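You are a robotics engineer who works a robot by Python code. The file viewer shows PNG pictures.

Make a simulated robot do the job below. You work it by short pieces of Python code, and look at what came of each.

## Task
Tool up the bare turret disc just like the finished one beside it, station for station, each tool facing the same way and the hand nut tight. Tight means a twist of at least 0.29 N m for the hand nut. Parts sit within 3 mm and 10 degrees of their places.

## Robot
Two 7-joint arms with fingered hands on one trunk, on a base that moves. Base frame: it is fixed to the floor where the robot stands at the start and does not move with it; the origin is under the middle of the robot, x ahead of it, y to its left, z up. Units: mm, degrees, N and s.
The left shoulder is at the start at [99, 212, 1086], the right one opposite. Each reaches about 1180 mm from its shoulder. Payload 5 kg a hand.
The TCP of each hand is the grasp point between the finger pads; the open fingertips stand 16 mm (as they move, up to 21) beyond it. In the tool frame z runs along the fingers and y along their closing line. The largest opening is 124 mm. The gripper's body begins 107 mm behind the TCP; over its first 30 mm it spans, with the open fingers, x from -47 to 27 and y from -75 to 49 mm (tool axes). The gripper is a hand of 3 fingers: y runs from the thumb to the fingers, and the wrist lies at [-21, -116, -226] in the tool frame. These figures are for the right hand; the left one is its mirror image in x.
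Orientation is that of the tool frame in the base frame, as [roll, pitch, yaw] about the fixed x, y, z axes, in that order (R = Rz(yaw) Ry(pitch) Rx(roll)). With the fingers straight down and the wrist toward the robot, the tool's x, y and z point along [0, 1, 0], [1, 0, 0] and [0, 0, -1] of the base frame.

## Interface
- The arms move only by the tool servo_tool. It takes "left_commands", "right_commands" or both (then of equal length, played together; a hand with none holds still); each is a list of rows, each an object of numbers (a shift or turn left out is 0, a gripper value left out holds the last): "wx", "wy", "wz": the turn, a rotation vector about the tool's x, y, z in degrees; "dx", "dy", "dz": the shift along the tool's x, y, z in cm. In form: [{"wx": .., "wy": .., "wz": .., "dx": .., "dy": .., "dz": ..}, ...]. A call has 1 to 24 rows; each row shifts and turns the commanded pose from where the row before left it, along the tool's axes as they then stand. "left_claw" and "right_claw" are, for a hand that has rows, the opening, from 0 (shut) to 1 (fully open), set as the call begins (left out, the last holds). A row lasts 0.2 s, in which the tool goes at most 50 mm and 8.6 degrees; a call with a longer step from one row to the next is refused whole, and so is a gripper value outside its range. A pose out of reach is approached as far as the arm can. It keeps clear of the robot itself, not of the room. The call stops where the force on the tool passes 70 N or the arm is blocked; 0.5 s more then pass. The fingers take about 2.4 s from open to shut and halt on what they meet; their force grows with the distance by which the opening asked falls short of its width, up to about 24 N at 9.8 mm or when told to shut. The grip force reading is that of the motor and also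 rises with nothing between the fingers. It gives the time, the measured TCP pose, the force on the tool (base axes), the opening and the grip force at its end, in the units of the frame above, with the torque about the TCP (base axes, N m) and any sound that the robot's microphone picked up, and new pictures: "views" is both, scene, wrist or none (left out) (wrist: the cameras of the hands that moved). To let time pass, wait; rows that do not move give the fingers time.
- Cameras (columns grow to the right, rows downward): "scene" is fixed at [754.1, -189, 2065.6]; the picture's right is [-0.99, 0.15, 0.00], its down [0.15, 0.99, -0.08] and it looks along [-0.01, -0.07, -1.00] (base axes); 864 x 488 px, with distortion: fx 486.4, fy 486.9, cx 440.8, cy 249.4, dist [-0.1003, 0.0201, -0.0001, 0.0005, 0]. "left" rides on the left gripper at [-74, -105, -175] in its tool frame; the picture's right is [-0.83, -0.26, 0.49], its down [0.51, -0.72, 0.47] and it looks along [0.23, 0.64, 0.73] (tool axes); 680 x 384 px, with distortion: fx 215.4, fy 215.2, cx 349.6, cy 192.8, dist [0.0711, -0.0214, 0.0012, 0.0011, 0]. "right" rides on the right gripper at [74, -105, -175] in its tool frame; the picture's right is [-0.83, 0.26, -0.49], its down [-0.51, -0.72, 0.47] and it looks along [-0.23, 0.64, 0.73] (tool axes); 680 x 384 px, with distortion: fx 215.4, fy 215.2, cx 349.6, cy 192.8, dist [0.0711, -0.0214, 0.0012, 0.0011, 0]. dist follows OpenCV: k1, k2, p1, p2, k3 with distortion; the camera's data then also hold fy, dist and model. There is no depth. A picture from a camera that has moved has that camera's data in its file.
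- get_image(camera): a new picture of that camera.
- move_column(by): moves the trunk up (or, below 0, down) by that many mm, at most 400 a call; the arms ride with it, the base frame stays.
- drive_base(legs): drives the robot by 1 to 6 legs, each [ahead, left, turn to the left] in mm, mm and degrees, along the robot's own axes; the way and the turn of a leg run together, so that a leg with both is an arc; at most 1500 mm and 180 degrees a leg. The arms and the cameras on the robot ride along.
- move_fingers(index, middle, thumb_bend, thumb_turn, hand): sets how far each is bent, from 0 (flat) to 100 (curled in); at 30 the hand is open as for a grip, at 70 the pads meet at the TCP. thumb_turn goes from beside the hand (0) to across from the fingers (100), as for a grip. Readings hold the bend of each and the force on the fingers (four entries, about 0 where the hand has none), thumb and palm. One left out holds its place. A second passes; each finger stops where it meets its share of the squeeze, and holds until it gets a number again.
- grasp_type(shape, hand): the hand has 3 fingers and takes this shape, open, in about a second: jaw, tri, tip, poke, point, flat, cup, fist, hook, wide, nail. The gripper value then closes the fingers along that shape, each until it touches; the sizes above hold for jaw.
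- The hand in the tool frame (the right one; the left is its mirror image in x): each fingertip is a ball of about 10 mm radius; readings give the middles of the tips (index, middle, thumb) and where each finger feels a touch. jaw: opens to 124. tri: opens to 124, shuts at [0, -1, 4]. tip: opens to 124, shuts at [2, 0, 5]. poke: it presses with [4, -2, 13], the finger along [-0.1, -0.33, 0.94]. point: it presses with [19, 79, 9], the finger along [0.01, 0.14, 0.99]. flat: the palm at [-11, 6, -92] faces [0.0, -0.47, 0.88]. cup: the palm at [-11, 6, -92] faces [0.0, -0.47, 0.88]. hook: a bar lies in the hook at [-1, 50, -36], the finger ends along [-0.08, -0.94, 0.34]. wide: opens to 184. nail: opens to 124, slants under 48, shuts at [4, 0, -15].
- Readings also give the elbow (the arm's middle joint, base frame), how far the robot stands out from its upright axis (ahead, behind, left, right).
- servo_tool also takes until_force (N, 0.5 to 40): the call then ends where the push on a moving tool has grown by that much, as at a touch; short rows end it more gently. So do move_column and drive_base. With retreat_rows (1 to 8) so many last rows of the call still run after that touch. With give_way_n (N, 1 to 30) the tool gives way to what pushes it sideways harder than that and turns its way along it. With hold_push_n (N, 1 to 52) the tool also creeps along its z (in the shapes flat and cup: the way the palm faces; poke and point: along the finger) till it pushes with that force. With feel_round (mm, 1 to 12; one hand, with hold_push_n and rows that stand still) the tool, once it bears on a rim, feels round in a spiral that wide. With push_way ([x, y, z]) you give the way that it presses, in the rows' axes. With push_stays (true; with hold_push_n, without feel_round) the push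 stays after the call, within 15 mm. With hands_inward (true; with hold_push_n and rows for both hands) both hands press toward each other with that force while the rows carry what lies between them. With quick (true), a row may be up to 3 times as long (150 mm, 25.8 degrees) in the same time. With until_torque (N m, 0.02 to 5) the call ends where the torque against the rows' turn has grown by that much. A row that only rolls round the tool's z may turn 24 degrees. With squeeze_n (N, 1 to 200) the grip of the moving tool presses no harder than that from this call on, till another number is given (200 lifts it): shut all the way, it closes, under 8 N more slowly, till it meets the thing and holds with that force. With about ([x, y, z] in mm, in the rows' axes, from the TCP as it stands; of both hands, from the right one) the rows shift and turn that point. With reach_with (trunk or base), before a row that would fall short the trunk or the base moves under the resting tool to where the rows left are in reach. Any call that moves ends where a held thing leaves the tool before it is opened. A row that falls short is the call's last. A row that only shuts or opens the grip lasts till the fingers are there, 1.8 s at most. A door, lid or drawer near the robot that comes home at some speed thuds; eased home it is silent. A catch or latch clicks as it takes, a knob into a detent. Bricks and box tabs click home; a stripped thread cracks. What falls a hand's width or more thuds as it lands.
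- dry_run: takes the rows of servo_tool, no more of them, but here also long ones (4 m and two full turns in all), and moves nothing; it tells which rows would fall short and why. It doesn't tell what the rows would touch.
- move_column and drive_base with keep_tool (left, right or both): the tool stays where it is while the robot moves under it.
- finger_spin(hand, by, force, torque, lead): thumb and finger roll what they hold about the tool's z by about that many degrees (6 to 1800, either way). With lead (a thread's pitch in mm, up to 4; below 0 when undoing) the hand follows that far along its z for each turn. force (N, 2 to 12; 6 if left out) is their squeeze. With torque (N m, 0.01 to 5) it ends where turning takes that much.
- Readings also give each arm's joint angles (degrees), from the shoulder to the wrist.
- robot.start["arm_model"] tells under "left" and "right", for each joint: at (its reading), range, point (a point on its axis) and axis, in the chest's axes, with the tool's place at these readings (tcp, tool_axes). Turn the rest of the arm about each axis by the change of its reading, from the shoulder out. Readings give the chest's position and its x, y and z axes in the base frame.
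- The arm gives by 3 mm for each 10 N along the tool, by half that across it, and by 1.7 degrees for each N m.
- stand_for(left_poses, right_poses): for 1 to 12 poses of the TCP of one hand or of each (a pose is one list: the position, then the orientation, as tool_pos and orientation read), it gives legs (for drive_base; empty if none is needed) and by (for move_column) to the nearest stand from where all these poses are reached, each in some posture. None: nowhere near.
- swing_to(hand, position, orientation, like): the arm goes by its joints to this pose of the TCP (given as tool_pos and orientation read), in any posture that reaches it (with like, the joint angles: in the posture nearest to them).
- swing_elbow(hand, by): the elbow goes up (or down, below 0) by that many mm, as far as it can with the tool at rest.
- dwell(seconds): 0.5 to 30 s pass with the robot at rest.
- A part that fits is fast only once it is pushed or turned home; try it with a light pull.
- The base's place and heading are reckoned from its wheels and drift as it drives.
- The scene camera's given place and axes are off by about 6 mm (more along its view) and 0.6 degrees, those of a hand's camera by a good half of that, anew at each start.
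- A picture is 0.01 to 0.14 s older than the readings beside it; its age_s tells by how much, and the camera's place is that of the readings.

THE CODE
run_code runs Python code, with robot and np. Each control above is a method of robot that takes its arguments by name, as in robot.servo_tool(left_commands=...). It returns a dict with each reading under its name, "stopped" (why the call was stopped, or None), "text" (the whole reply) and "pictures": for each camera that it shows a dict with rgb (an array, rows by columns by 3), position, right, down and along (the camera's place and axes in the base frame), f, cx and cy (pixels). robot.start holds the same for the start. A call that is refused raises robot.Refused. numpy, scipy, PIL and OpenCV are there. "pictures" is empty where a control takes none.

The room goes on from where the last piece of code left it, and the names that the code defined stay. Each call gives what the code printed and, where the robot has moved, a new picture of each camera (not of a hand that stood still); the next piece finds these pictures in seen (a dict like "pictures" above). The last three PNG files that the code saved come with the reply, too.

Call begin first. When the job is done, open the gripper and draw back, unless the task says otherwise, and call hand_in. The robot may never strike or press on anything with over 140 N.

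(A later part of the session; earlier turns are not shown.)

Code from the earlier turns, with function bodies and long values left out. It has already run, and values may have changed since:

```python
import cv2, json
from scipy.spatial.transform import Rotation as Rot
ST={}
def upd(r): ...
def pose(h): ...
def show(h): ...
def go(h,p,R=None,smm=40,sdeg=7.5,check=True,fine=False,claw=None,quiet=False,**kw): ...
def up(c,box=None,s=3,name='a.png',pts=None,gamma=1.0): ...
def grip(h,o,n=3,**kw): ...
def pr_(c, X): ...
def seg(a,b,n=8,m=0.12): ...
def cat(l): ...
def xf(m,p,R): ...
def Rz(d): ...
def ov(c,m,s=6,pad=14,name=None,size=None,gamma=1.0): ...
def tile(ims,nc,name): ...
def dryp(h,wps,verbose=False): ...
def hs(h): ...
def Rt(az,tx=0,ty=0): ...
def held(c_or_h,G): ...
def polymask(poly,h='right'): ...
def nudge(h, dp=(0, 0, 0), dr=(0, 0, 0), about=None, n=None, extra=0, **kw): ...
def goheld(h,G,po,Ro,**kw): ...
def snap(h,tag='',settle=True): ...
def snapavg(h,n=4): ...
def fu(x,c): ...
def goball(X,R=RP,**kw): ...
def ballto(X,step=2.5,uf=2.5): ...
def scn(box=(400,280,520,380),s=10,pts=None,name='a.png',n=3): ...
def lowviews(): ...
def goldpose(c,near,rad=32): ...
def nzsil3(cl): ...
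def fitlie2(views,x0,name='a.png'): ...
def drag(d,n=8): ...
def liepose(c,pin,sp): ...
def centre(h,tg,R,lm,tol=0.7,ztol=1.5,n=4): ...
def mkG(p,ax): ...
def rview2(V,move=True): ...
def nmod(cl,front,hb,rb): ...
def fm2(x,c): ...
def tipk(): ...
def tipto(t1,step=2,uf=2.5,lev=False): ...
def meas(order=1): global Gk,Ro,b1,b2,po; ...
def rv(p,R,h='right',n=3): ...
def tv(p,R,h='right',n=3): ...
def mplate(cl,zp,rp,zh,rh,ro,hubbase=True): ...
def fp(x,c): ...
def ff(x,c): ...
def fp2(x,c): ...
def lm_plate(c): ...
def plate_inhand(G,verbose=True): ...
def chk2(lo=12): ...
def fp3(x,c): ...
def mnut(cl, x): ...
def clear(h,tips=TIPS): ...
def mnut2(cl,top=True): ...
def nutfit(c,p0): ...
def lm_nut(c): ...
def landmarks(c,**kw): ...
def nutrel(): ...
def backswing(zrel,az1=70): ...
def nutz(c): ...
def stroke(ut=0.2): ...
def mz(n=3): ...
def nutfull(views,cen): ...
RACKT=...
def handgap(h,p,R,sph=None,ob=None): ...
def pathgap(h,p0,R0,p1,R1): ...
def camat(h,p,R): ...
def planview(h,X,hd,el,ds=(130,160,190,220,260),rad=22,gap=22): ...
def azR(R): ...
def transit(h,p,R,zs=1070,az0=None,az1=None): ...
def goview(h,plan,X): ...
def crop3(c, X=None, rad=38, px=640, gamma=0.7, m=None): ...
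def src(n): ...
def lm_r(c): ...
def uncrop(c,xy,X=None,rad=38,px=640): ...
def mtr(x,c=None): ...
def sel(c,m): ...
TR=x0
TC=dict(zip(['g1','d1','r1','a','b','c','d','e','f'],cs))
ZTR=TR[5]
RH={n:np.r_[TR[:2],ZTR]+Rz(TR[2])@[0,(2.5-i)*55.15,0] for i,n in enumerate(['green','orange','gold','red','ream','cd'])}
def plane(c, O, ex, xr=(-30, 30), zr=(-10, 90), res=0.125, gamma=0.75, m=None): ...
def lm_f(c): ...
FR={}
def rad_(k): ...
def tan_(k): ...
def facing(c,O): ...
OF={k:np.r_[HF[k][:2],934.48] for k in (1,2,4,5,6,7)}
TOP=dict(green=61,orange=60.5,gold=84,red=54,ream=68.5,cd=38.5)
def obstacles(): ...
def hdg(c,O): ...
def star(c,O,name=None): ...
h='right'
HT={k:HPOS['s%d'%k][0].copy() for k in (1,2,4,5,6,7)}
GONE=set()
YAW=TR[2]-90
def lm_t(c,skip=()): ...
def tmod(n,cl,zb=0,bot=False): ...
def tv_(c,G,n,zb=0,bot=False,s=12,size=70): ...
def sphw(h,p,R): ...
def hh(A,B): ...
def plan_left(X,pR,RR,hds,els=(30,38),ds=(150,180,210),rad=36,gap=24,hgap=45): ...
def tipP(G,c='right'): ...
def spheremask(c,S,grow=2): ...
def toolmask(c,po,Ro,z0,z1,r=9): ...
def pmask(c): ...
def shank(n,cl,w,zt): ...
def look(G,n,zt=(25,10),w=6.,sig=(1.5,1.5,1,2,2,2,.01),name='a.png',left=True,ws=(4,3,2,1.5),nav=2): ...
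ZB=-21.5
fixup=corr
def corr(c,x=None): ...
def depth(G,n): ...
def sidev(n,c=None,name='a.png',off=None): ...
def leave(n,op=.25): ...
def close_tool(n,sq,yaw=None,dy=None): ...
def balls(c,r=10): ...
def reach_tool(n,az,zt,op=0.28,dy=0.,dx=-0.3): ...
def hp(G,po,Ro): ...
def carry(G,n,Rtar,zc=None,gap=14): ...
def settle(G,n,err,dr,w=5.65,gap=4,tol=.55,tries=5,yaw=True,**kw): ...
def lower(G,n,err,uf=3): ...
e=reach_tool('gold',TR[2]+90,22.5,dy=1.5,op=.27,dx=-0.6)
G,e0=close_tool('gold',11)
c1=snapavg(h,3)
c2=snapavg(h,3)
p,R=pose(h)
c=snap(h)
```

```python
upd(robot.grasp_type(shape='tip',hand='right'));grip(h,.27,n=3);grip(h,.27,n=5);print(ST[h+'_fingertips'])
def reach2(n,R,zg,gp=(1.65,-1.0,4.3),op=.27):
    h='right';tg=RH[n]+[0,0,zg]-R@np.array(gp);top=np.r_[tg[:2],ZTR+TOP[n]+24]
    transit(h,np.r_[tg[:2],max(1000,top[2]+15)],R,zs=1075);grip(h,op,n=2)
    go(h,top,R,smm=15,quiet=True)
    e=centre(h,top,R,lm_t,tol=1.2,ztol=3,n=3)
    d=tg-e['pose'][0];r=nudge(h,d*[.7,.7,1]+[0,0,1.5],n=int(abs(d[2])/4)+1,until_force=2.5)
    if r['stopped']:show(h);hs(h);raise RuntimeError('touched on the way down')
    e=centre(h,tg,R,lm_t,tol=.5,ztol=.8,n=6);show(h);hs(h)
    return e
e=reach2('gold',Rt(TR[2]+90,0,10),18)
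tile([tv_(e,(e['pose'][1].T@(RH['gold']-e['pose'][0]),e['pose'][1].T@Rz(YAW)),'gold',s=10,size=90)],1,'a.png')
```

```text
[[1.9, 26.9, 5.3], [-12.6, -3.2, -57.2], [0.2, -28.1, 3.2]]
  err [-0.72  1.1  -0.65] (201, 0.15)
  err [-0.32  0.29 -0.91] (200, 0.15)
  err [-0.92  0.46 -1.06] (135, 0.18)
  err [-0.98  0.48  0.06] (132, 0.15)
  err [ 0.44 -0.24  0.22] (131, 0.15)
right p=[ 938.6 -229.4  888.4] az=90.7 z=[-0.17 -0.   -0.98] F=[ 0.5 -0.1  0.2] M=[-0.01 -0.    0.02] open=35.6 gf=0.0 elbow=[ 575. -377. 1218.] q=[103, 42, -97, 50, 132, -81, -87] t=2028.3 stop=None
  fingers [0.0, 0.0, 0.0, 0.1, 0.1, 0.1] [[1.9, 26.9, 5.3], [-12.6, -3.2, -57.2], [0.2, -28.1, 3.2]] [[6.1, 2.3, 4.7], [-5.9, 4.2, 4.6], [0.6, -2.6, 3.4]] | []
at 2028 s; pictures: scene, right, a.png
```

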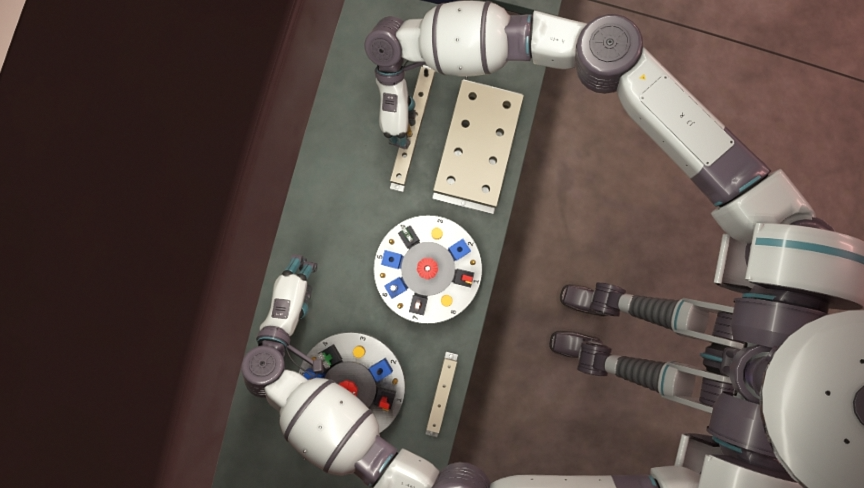

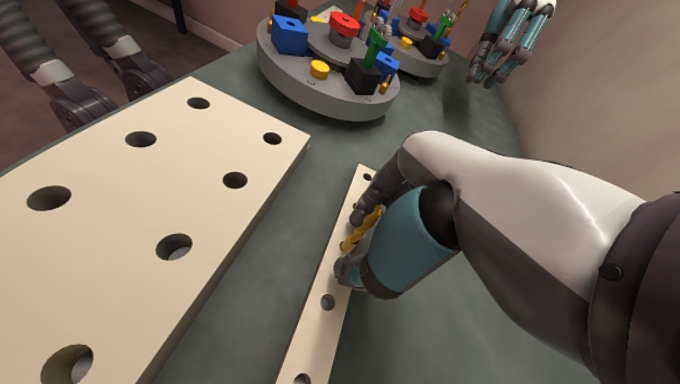

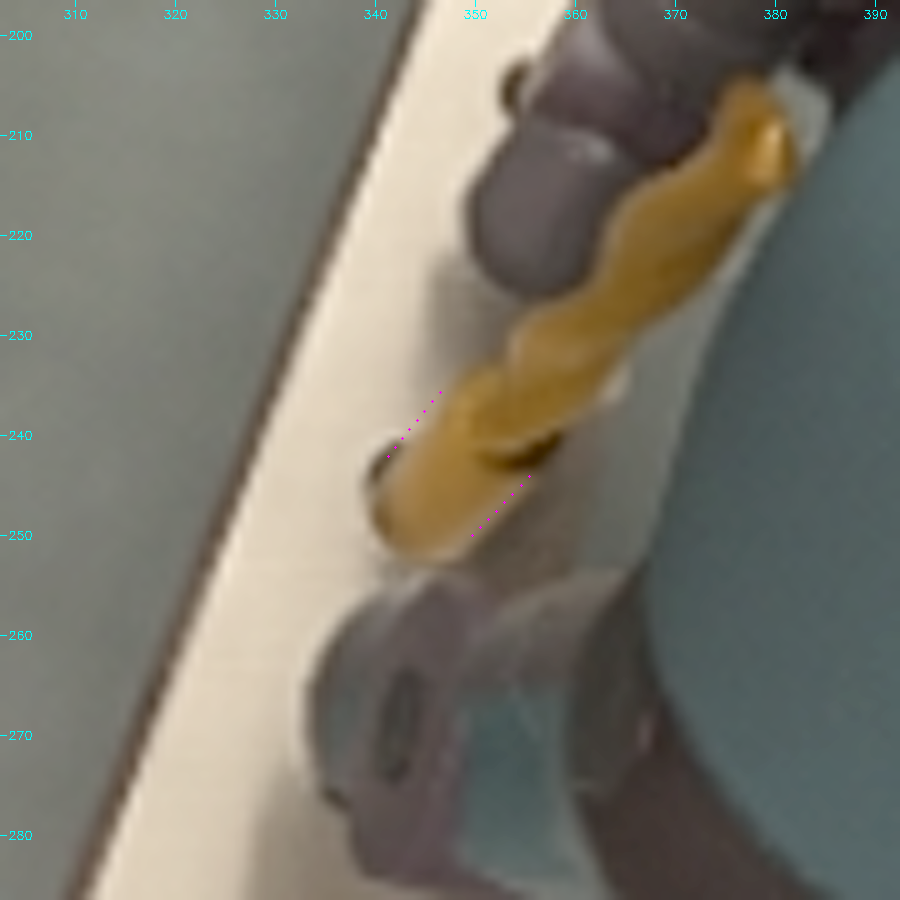

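```python
nudge(h,(0.9,-0.2,0),extra=1)
G,e0=close_tool('gold',9)
upd(robot.dwell(seconds=1.5));hs(h)
r=nudge(h,(0,0,16.5),n=6,until_force=5);show(h);hs(h)
c1=snapavg(h,3)
for i in range(2):upd(robot.dwell(seconds=10));hs(h)
show(h);c2=snapavg(h,3)
tile([tv_(e0,G,'gold',s=9),tv_(c1,G,'gold',-16,s=9),tv_(c2,G,'gold',-16,s=9)],3,'a.png')
```

```text
right p=[ 937.3 -229.2  888.1] az=90.7 z=[-0.17 -0.   -0.98] F=[-0.2 -0.5  0.8] M=[-0.01 -0.03  0.03] open=10.1 gf=9.3 elbow=[ 575. -377. 1218.] q=[103, 42, -97, 50, 132, -82, -87] t=2031.6 stop=None
  fingers [7.2, 0.0, 0.0, 0.0, 7.0, 0.0] [[3.5, 11.5, 6.0], [-13.3, -4.3, -68.7], [0.7, -15.4, 3.0]] [[3.7, 3.1, 5.5], None, [2.0, -7.0, 3.3]] | []
refine d [ 0.29  0.61 -0.01 -0.03  0.15  0.01] sd [0.1  0.16 0.27 0.08 0.08 0.04] (134, 0.16)
G [-1.65 -0.17 21.56]
  fingers [7.3, 0.0, 0.0, 0.0, 7.2, 0.0] [[3.2, 12.3, 5.0], [-13.0, -3.9, -69.7], [0.7, -15.4, 3.0]] [[3.6, 3.0, 4.8], None, [1.1, -6.7, 2.5]] | []
right p=[ 938.2 -229.8  903.9] az=90.7 z=[-0.17 -0.   -0.98] F=[-0.5  0.3 -0.4] M=[-0.01 -0.04  0.  ] open=10.8 gf=9.6 elbow=[ 568. -378. 1224.] q=[104, 43, -96, 51, 131, -82, -86] t=2035.2 stop=None
  fingers [7.4, 0.0, 0.0, 0.0, 7.5, 0.1] [[3.2, 12.3, 5.0], [-13.4, -2.6, -71.2], [1.5, -14.9, 3.7]] [[3.2, 5.6, 5.1], None, [1.1, -7.0, 3.2]] | []
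  fingers [7.5, 0.0, 0.0, 0.0, 7.5, 0.0] [[3.2, 12.3, 5.0], [-13.4, -2.6, -71.2], [1.5, -14.9, 3.7]] [[2.9, 5.1, 4.7], None, [0.6, -7.1, 2.6]] | []
  fingers [6.7, 0.0, 0.0, 0.0, 6.5, 0.0] [[3.2, 12.3, 5.0], [-13.4, -2.6, -71.2], [-0.5, -15.0, 3.4]] [[3.1, 5.8, 4.4], None, [1.1, -7.0, 2.4]] | []
right p=[ 938.1 -229.7  903.9] az=90.7 z=[-0.17 -0.   -0.98] F=[-0.1  0.1 -0.8] M=[ 0.05  0.01 -0.01] open=9.3 gf=9.3 elbow=[ 569. -378. 1224.] q=[104, 43, -96, 51, 131, -82, -86] t=2055.7 stop=None
at 2056 s; pictures: scene, right, a.png
```

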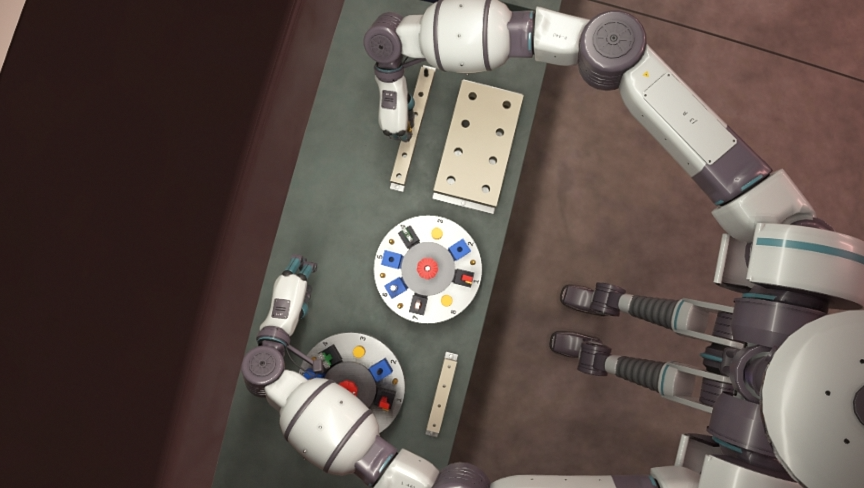

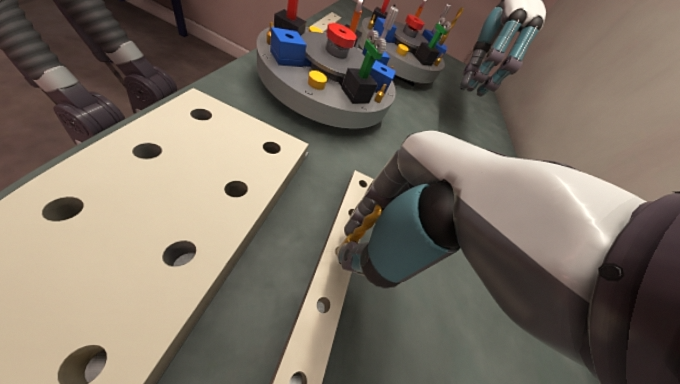

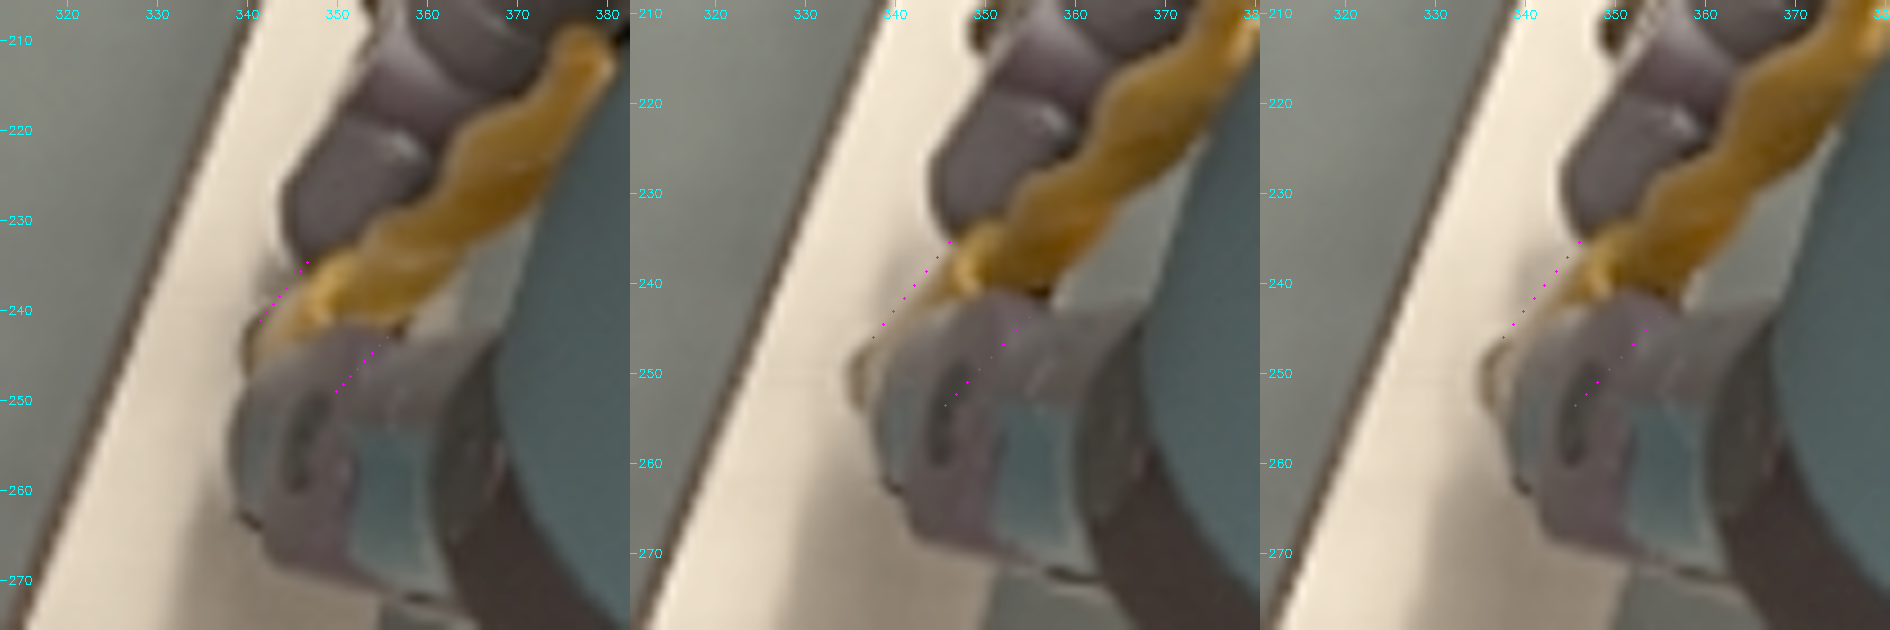

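```python
n='gold';Rtar=Rz(YAW-90)
print('room at place',[round(handgap(h,*hp(G,HT[5]+[0,0,z],Rtar)),1) for z in(-2.2,20,40)],dryp(h,[hp(G,np.r_[RH[n][:2],1040],Rz(YAW)),hp(G,np.r_[HT[5][:2],1040],Rtar),hp(G,HT[5],Rtar)]))
r=nudge(h,(0,0,12),n=5,until_force=5);hs(h);c3=snapavg(h,3);upd(robot.dwell(seconds=3));c4=snapavg(h,3)
def tv2(c,G,s=9):
    po,Ro=held(c,G);m=xf(cat([tmod('gold',Ro.T@(c['position']-po),ZB,True),seg((0,0,25),(0,0,83.5),12,0)]),po,Ro);return ov(c,m,s,size=90,gamma=.7)
tile([tv2(c3,G),tv2(c4,G)],2,'a.png')
```

```text
room at place [np.float64(-1.4), np.float64(20.8), np.float64(24.8)] every row is in reach
  fingers [6.3, 0.0, 0.1, 0.0, 6.3, 0.1] [[3.2, 12.3, 5.0], [-13.4, -2.6, -71.2], [-1.3, -15.4, 2.7]] [[1.7, 4.4, 5.5], None, [0.3, -7.2, 3.2]] | []
at 2062 s; pictures: scene, right, a.png
```

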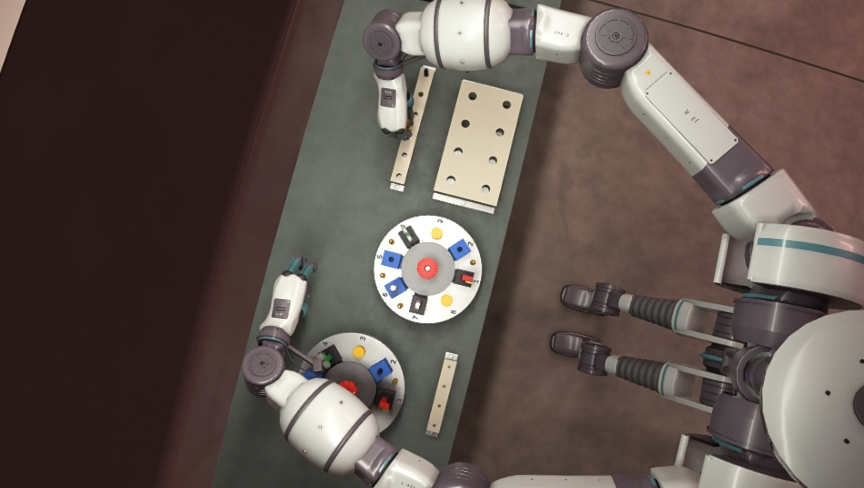

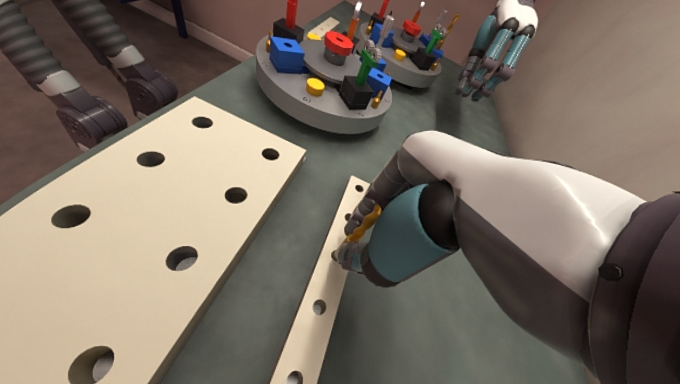

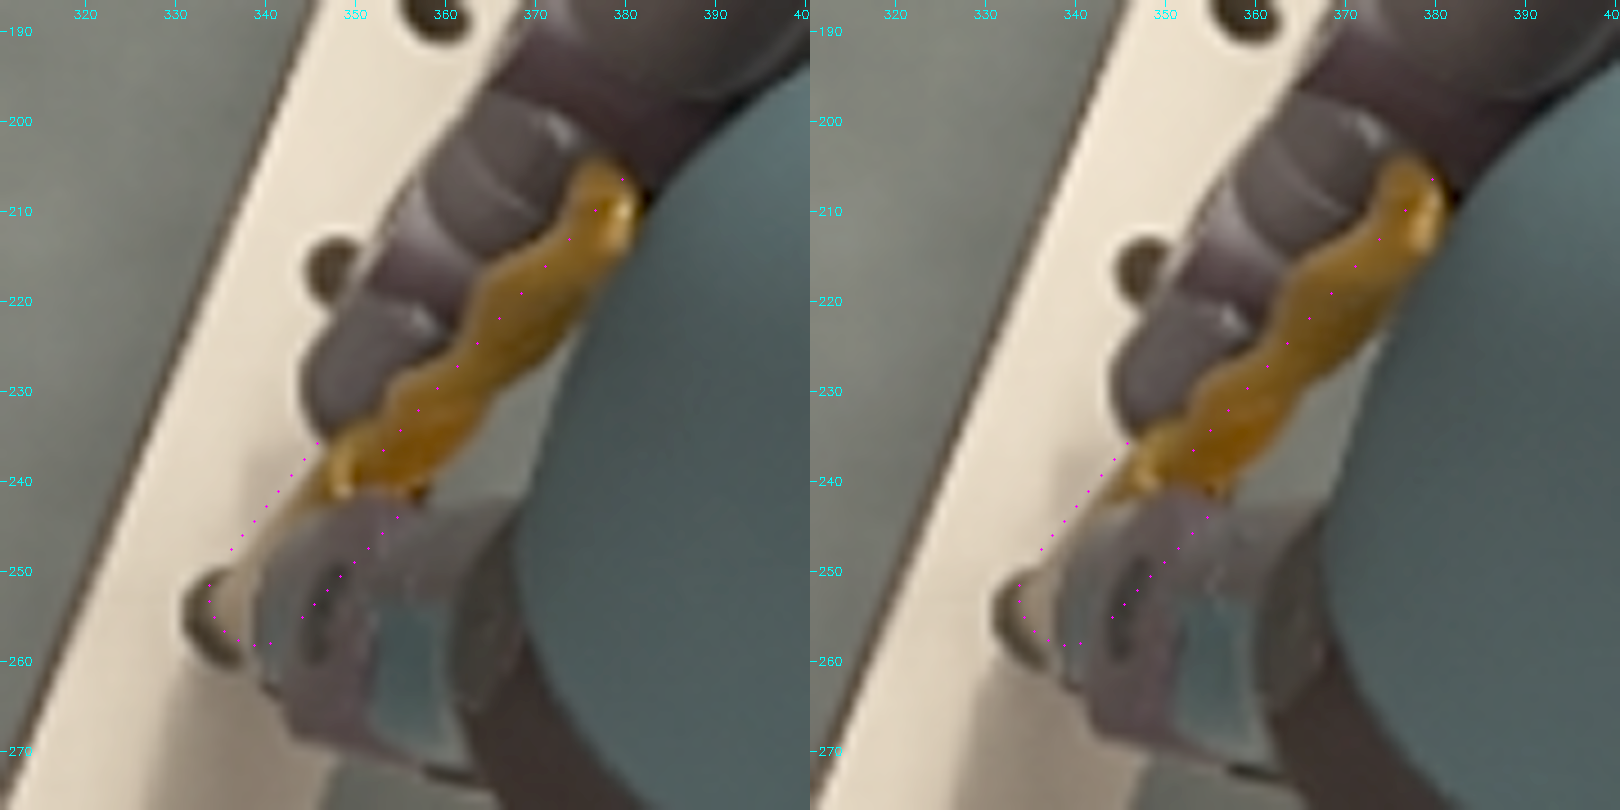

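```python
hs(h);RACKT.pop(n);GONE.add(n)
po,Ro=held(h,G);zc=1038
goheld(h,G,np.r_[po[:2],zc],Ro,smm=18,quiet=True);hs(h)
p,R=hp(G,np.r_[HT[5][:2],zc],Rtar);p0,R0=pose(h);L=sphw('left',*pose('left'));rv_=Rot.from_matrix(R@R0.T).as_rotvec()
g=min(hh(sphw(h,p0+(p-p0)*t,Rot.from_rotvec(rv_*t).as_matrix()@R0),L) for t in np.linspace(0,1,15));print('gap to left hand',g,'room',pathgap(h,p0,R0,p,R));assert g>25
go(h,p,R,smm=22,sdeg=6,quiet=True);hs(h)
goheld(h,G,HT[5]+[0,0,-ZB+14],Rtar,smm=12,until_force=4);hs(h)
TH2=polymask([(336.5,253),(339,247),(344,242),(352,239),(372,238),(420,200),(470,330),(340,300),(336.5,268)])
G1,err,dr,vs=look(G,'gold',w=5.9,sig=(2,2,1,2,2,.01,.01),ws=(6,4,3,2,1.5),zt=(18,0))
tile([tv2(vs[0],G1),up(vs[1],(400,0,680,200),4,None,xf(seg((0,0,25),(0,0,83.5),12,0),*held(vs[0],G1))[0] is None and None)],2,'b.png')
```

```text
fingers [6.5, 0.0, 0.0, 0.1, 6.5, 0.1] [[3.2, 12.3, 5.0], [-13.4, -2.6, -71.2], [1.1, -15.3, 3.6]] [[3.2, 5.0, 4.8], None, [0.7, -7.5, 3.6]] | []
  fingers [6.8, 0.0, 0.0, 0.0, 6.8, 0.1] [[3.2, 12.3, 5.0], [-13.4, -2.6, -71.2], [-0.3, -14.5, 3.0]] [[1.4, 5.5, 4.1], None, [1.0, -6.8, 3.4]] | []
gap to left hand 94.49857613199771 room 47.29453248321613
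  fingers [6.9, 0.1, 0.1, 0.0, 6.8, 0.0] [[3.2, 12.3, 5.0], [-13.4, -2.6, -71.2], [-0.3, -14.5, 3.0]] [[1.7, 4.9, 5.2], None, [1.2, -6.9, 3.7]] | []
right p=[893.3  88.5 990. ] az=1.0 z=[-0.01  0.17 -0.98] F=[ 0.5 -0.6 -0.3] M=[-0.03  0.01  0.03] open=7.6 gf=8.9 elbow=[ 590. -345. 1368.] q=[127, 38, -118, 108, 56, -51, 91] t=2070.6 stop=None
  fingers [6.9, 0.0, 0.1, 0.0, 6.9, 0.0] [[3.2, 12.3, 5.0], [-13.4, -2.6, -71.2], [-0.3, -14.5, 3.0]] [[2.2, 5.1, 4.7], None, [0.8, -6.4, 4.3]] | []
fit [-1.42 -0.75  0.23 -0.23 -0.69 -0.    0.  ] sd [0.35 0.44 0.44 1.02 1.29 0.01 0.01] n 33 med|r| 0.35
  q [(107, 0.19), (112, 0.16)] hole-tip [ -0.83   1.01 -13.21] rot [ 0.42  0.77 -0.13] G [-2.24 -1.86 21.23]
Traceback (most recent call last):
  File "code254", line 11, in <module>
    tile([tv2(vs[0],G1),up(vs[1],(400,0,680,200),4,None,xf(seg((0,0,25),(0,0,83.5),12,0),*held(vs[0],G1))[0] is None and None)],2,'b.png')
                        ~~^^^^^^^^^^^^^^^^^^^^^^^^^^^^^^^^^^^^^^^^^^^^^^^^^^^^^^^^^^^^^^^^^^^^^^^^^^^^^^^^^^^^^^^^^^^^^^^^^^^^
  File "code7", line 38, in up
    for u,v in np.atleast_2d(pts):
        ^^^
ValueError: not enough values to unpack (expected 2, got 1)
at 2072 s; pictures: scene, right, a.png
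```

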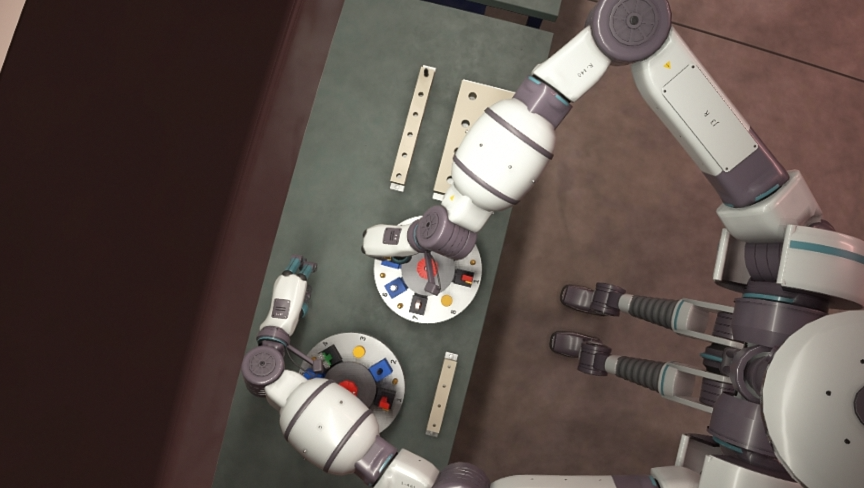

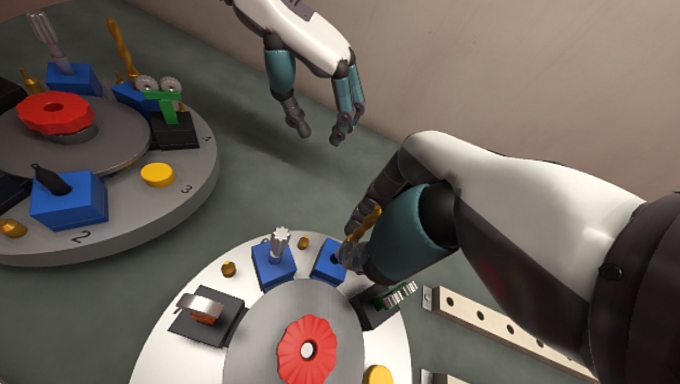

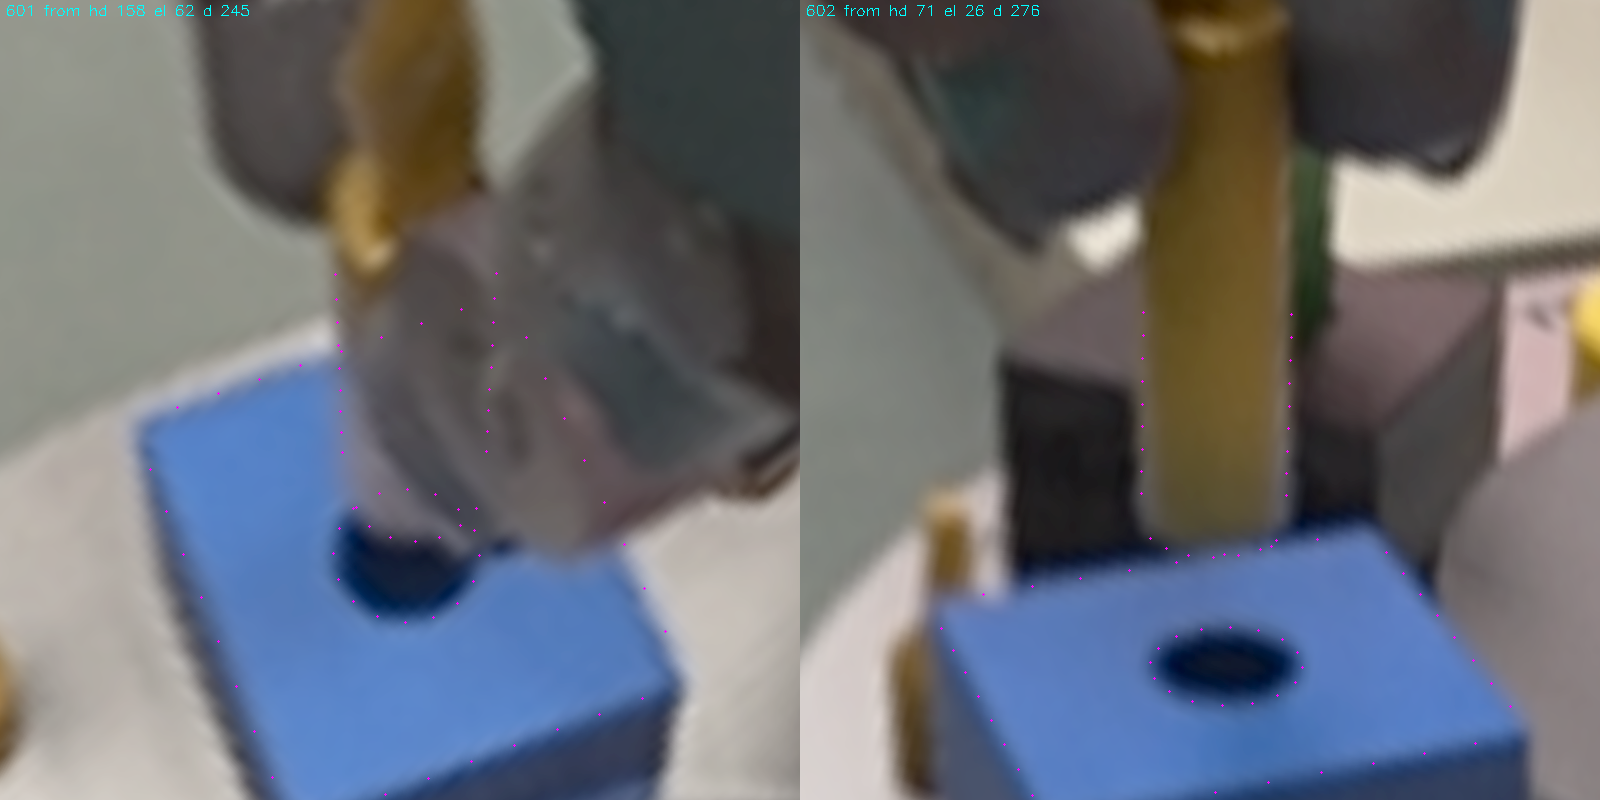

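```python
G=G1;fixup(G,err,dr*[1,1,0],7,g=.9,gr=.7)
G,err,dr,vs=look(G,'gold',w=5.9,sig=(1,1,.5,1.,1.,.01,.01),ws=(3,2,1.5),zt=(18,8))
G,err,dr=settle(G,'gold',err,dr,w=5.9,yaw=False,zt=(18,8),gap=4.5,tol=.6);hs(h);show(h)
e=sidev('gold');po,Ro=held(h,G);print(hdg(e,po+[0,0,55]))
c=snapavg(h,2)
tile([plane(e,po+[0,0,2.3],facing(e,po),xr=(-20,20),res=.125,zr=(-25,88)),tv2(c,G,10)],2,'b.png')
```

```text
fit [ 0.28 -0.08 -0.05  0.03 -0.14 -0.    0.  ] sd [0.27 0.37 0.39 0.77 0.72 0.01 0.01] n 33 med|r| 0.47
  q [(103, 0.17), (98, 0.14)] hole-tip [ 0.03 -0.5  -7.34] rot [ 0.14  0.22 -0.1 ] G [-2.34 -1.63 21.26]
fit [-0.   -0.06  0.   -0.14 -0.01 -0.    0.  ] sd [0.24 0.28 0.14 0.63 0.63 0.01 0.01] n 34 med|r| 0.31
  q [(101, 0.19), (89, 0.13)] hole-tip [-0.05 -0.29 -5.  ] rot [ 0.16  0.27 -0.08] G [-2.35 -1.64 21.26]
  fingers [6.9, 0.0, 0.0, 0.0, 6.9, 0.0] [[3.2, 12.3, 5.0], [-13.4, -2.6, -71.2], [-0.3, -14.5, 3.0]] [[2.4, 4.6, 4.2], None, [0.6, -6.4, 3.9]] | []
right p=[892.6  89.5 982.4] az=1.0 z=[-0.01  0.18 -0.98] F=[ 0.5  1.  -0.9] M=[-0.01  0.02  0.  ] open=7.6 gf=8.9 elbow=[ 594. -339. 1367.] q=[128, 37, -119, 108, 56, -50, 92] t=2075.6 stop=None
(86, 0.11)
(np.float64(71.05098969731534), np.float64(15.078676485142505), np.float64(255.73852721383565))
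at 2077 s; pictures: scene, right, a.png, b.png
```

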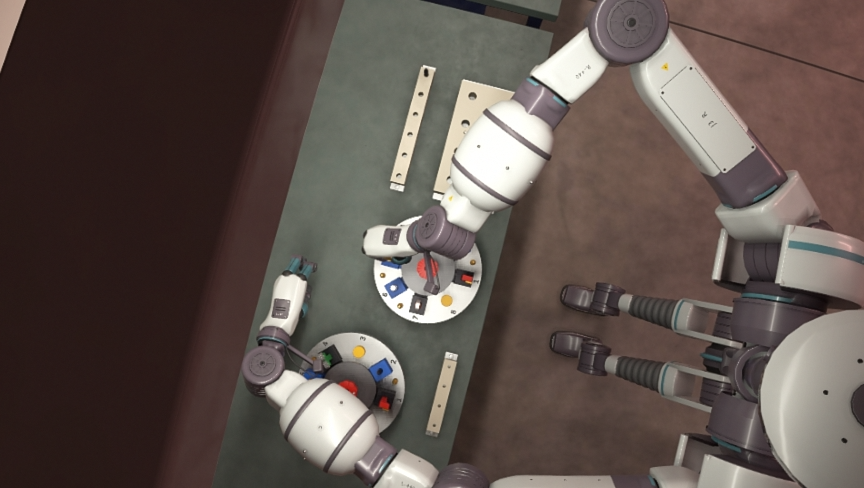

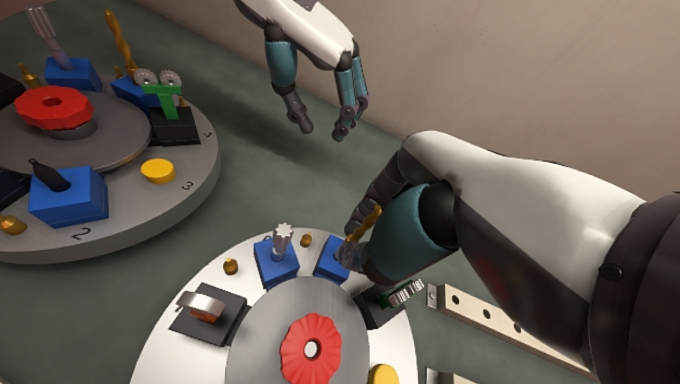

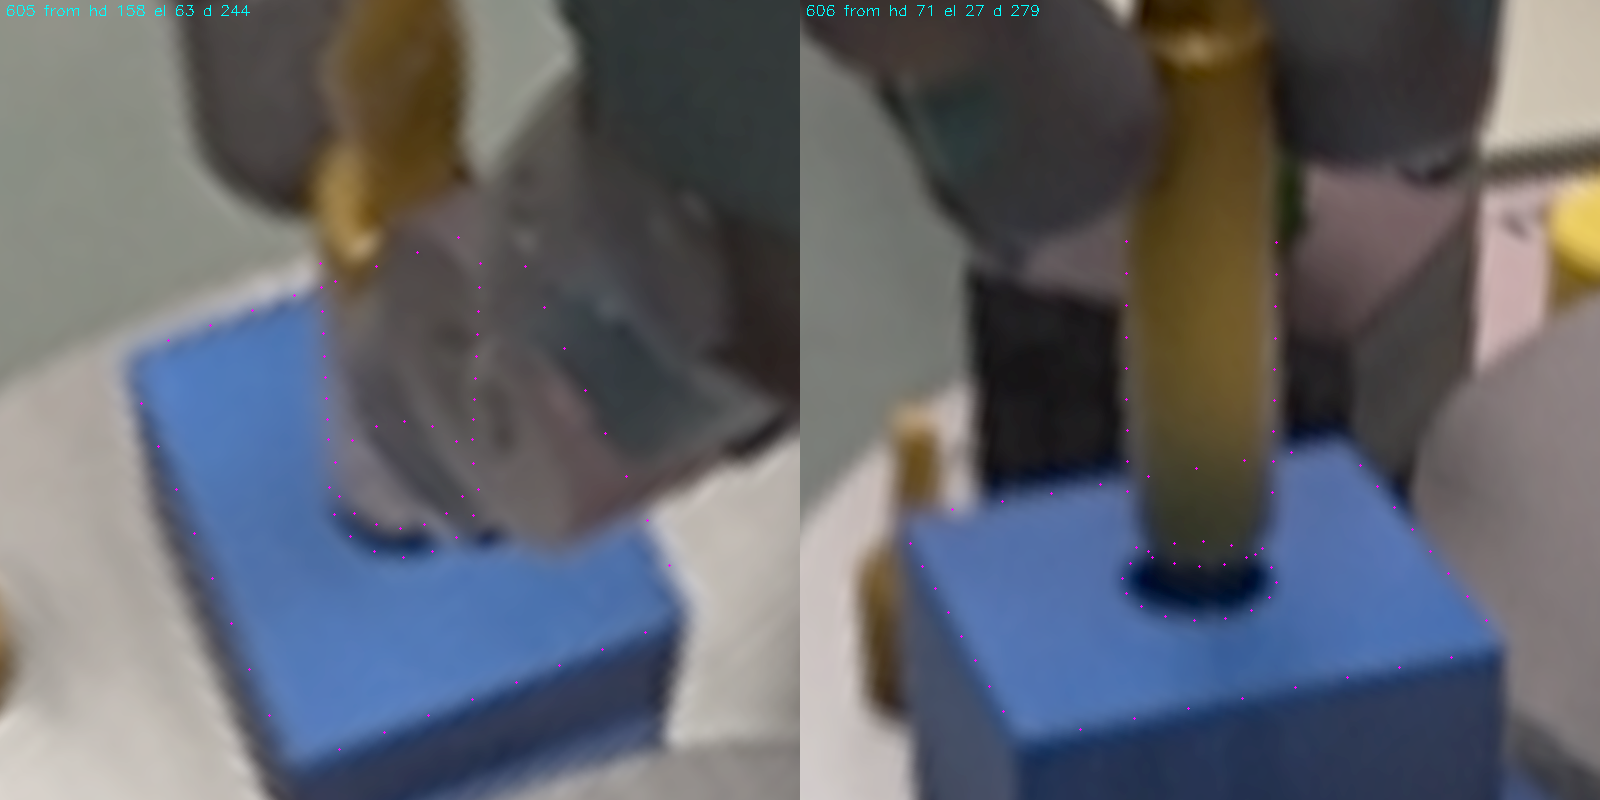

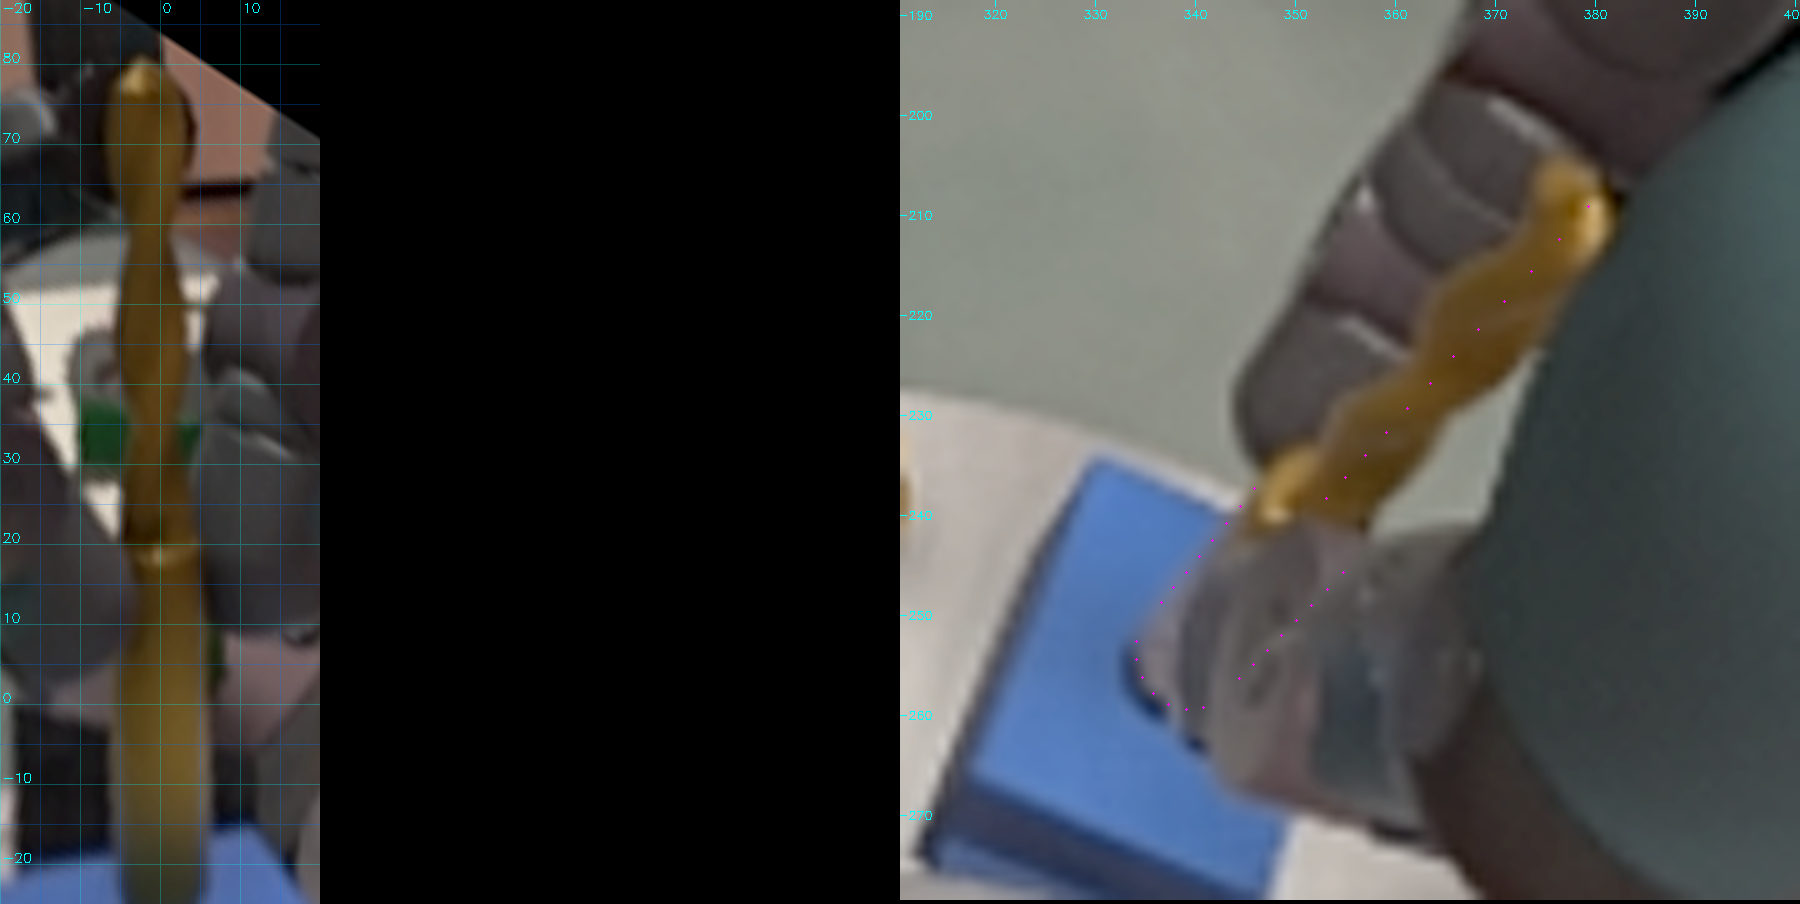

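```python
nudge(h,(err[0]*.8,err[1]*.8,-2),n=2,until_force=2.5)
r=nudge(h,(0,0,-10),n=10,until_force=2.5);show(h);d=depth(G,'gold');print('depth',d);hs(h)
if not r['stopped']:
    r=nudge(h,(0,0,-(21-d)),n=12,until_force=3);show(h);d=depth(G,'gold');print('depth',d);hs(h)
def twist(c,O,z0=26,z1=75):
    # heading of the flute's long axis at z=50, from the width of the gold outline
    ex=facing(c,O);xs=np.arange(-9,9,.1);zs=np.arange(z0,z1,.25);P_=np.array(O)+xs[None,:,None]*ex+zs[:,None,None]*np.array([0,0,1.])
    uv=pr_(c,P_.reshape(-1,3)).reshape(len(zs),len(xs),2).astype(np.float32);im=cv2.remap(c['rgb'],uv[...,0],uv[...,1],cv2.INTER_CUBIC).astype(float)+4
    g=np.clip(((im[...,0]-im[...,2])/(im[...,0]+im[...,2])-.2)/.3,0,1);w=g.sum(1)*.1
    k=2*np.pi/24.6;A_=np.c_[np.ones(len(zs)),zs-50,np.cos(k*(zs-50)),np.sin(k*(zs-50))];s=np.linalg.lstsq(A_,w,rcond=None)[0]
    zn=50+(np.arctan2(s[3],s[2])+np.pi)/k;hd=hdg(c,np.array(O)+[0,0,50])
    return round((hd[0]-(zn-50)*180/24.6)%180,1),round(np.hypot(s[2],s[3]),2),round(hd[0]),round(hd[1])
for k in(1,5,3,10):print('model',twist(FR[k],OF[5]))
for k in('g1','d1','r1'):print('rack',twist(TC[k],RH['gold']+[0,0,2.3]))
e=sidev('gold');zo=HT[5][2]-d-ZB+2.3;O=np.r_[HT[5][:2],zo];print('ours',twist(e,O))
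tile([plane(e,O,facing(e,O),xr=(-25,25),res=.125,zr=(-10,88))],1,'a.png')
```

```text
right p=[891.6  87.8 970.6] az=1.1 z=[-0.01  0.18 -0.98] F=[ 0.3 -0.5 -0.4] M=[ 0.01 -0.01  0.04] open=7.6 gf=9.1 elbow=[ 594. -340. 1358.] q=[126, 37, -119, 108, 55, -50, 92] t=2080.0 stop=None
depth 6.699654244182852
  fingers [7.2, 0.1, 0.1, 0.0, 6.8, 0.0] [[3.2, 12.3, 5.0], [-13.4, -2.6, -71.2], [-0.3, -14.5, 3.0]] [[2.0, 4.7, 5.2], None, [1.2, -7.6, 3.2]] | []
right p=[892.5  87.3 955.7] az=1.0 z=[-0.01  0.18 -0.98] F=[ 1.3 -0.1 -1.2] M=[-0.03 -0.01  0.01] open=7.1 gf=9.2 elbow=[ 598. -339. 1352.] q=[124, 37, -119, 107, 53, -50, 93] t=2083.0 stop=None
depth 21.59965424418283
  fingers [7.1, 0.1, 0.1, 0.0, 6.4, 0.0] [[2.3, 12.0, 6.1], [-13.4, -2.6, -71.2], [-0.3, -14.5, 3.0]] [[2.0, 5.0, 5.5], None, [1.2, -5.9, 2.7]] | []
model (np.float64(6.5), np.float64(1.67), 176, 40)
model (np.float64(11.2), np.float64(1.72), 126, 39)
model (np.float64(12.1), np.float64(1.99), 155, 14)
model (np.float64(8.2), np.float64(1.96), -128, 23)
rack (np.float64(104.6), np.float64(1.85), 150, 32)
rack (np.float64(102.8), np.float64(1.91), -169, 36)
rack (np.float64(98.7), np.float64(1.93), -133, 25)
(62, 0.09)
ours (np.float64(7.9), np.float64(2.1), 71, 21)
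at 2084 s; pictures: scene, right, a.png
```

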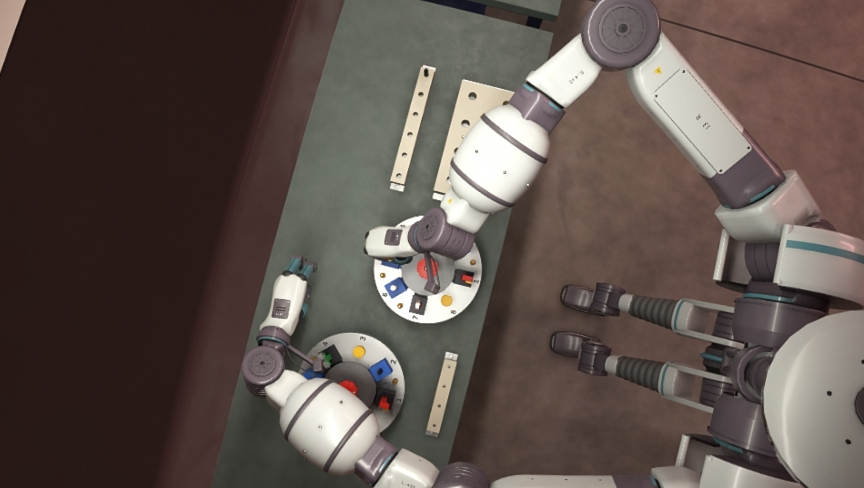

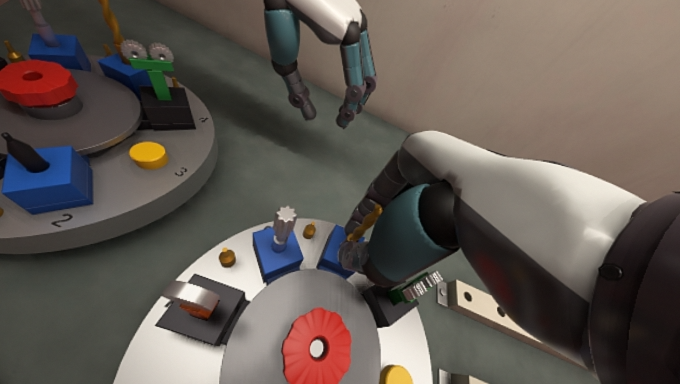

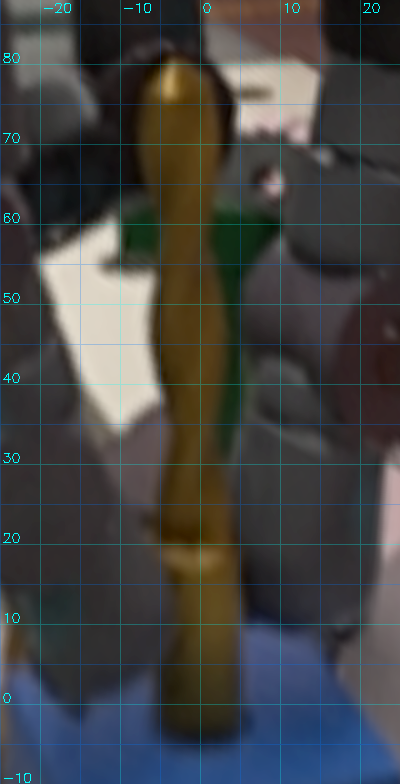

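```python
r=nudge(h,(-0.5,0,-3),n=4,until_force=2.5);show(h);print('depth',depth(G,'gold'));hs(h)
leave('gold',op=.25)
e=sidev('gold');print('ours',twist(e,HT[5]))
tile([plane(e,HT[5],facing(e,HT[5]),xr=(-25,25),res=.125,zr=(-10,88)),crop3(e,HT[5]+[0,0,30],rad=70,px=784)],2,'a.png')
```

```text
right p=[892.2  88.2 953.9] az=1.0 z=[-0.01  0.18 -0.98] F=[1.3 0.3 1.8] M=[ 0.02 -0.05 -0.04] open=7.1 gf=9.1 elbow=[ 596. -338. 1350.] q=[124, 37, -119, 107, 52, -50, 93] t=2085.1 stop=stopped in row 4 (right hand): the force on the tool changed by as much as was asked; the commanded pose now lies on the row's line, as far along as the tool got
depth 23.399654244182898
  fingers [7.4, 0.0, 0.1, 0.0, 6.7, 0.0] [[2.3, 12.0, 6.1], [-13.4, -2.6, -71.2], [-0.3, -14.5, 3.0]] [[1.9, 3.9, 5.1], None, [1.9, -6.0, 3.3]] | ["stopped in row 4 (right hand): the force on the tool changed by as much as was asked; the commanded pose now lies on the row's line, as far along as the tool got"]
[]
(97, 0.12)
ours (np.float64(8.9), np.float64(1.68), 71, 22)
at 2093 s; pictures: scene, right, a.png
```

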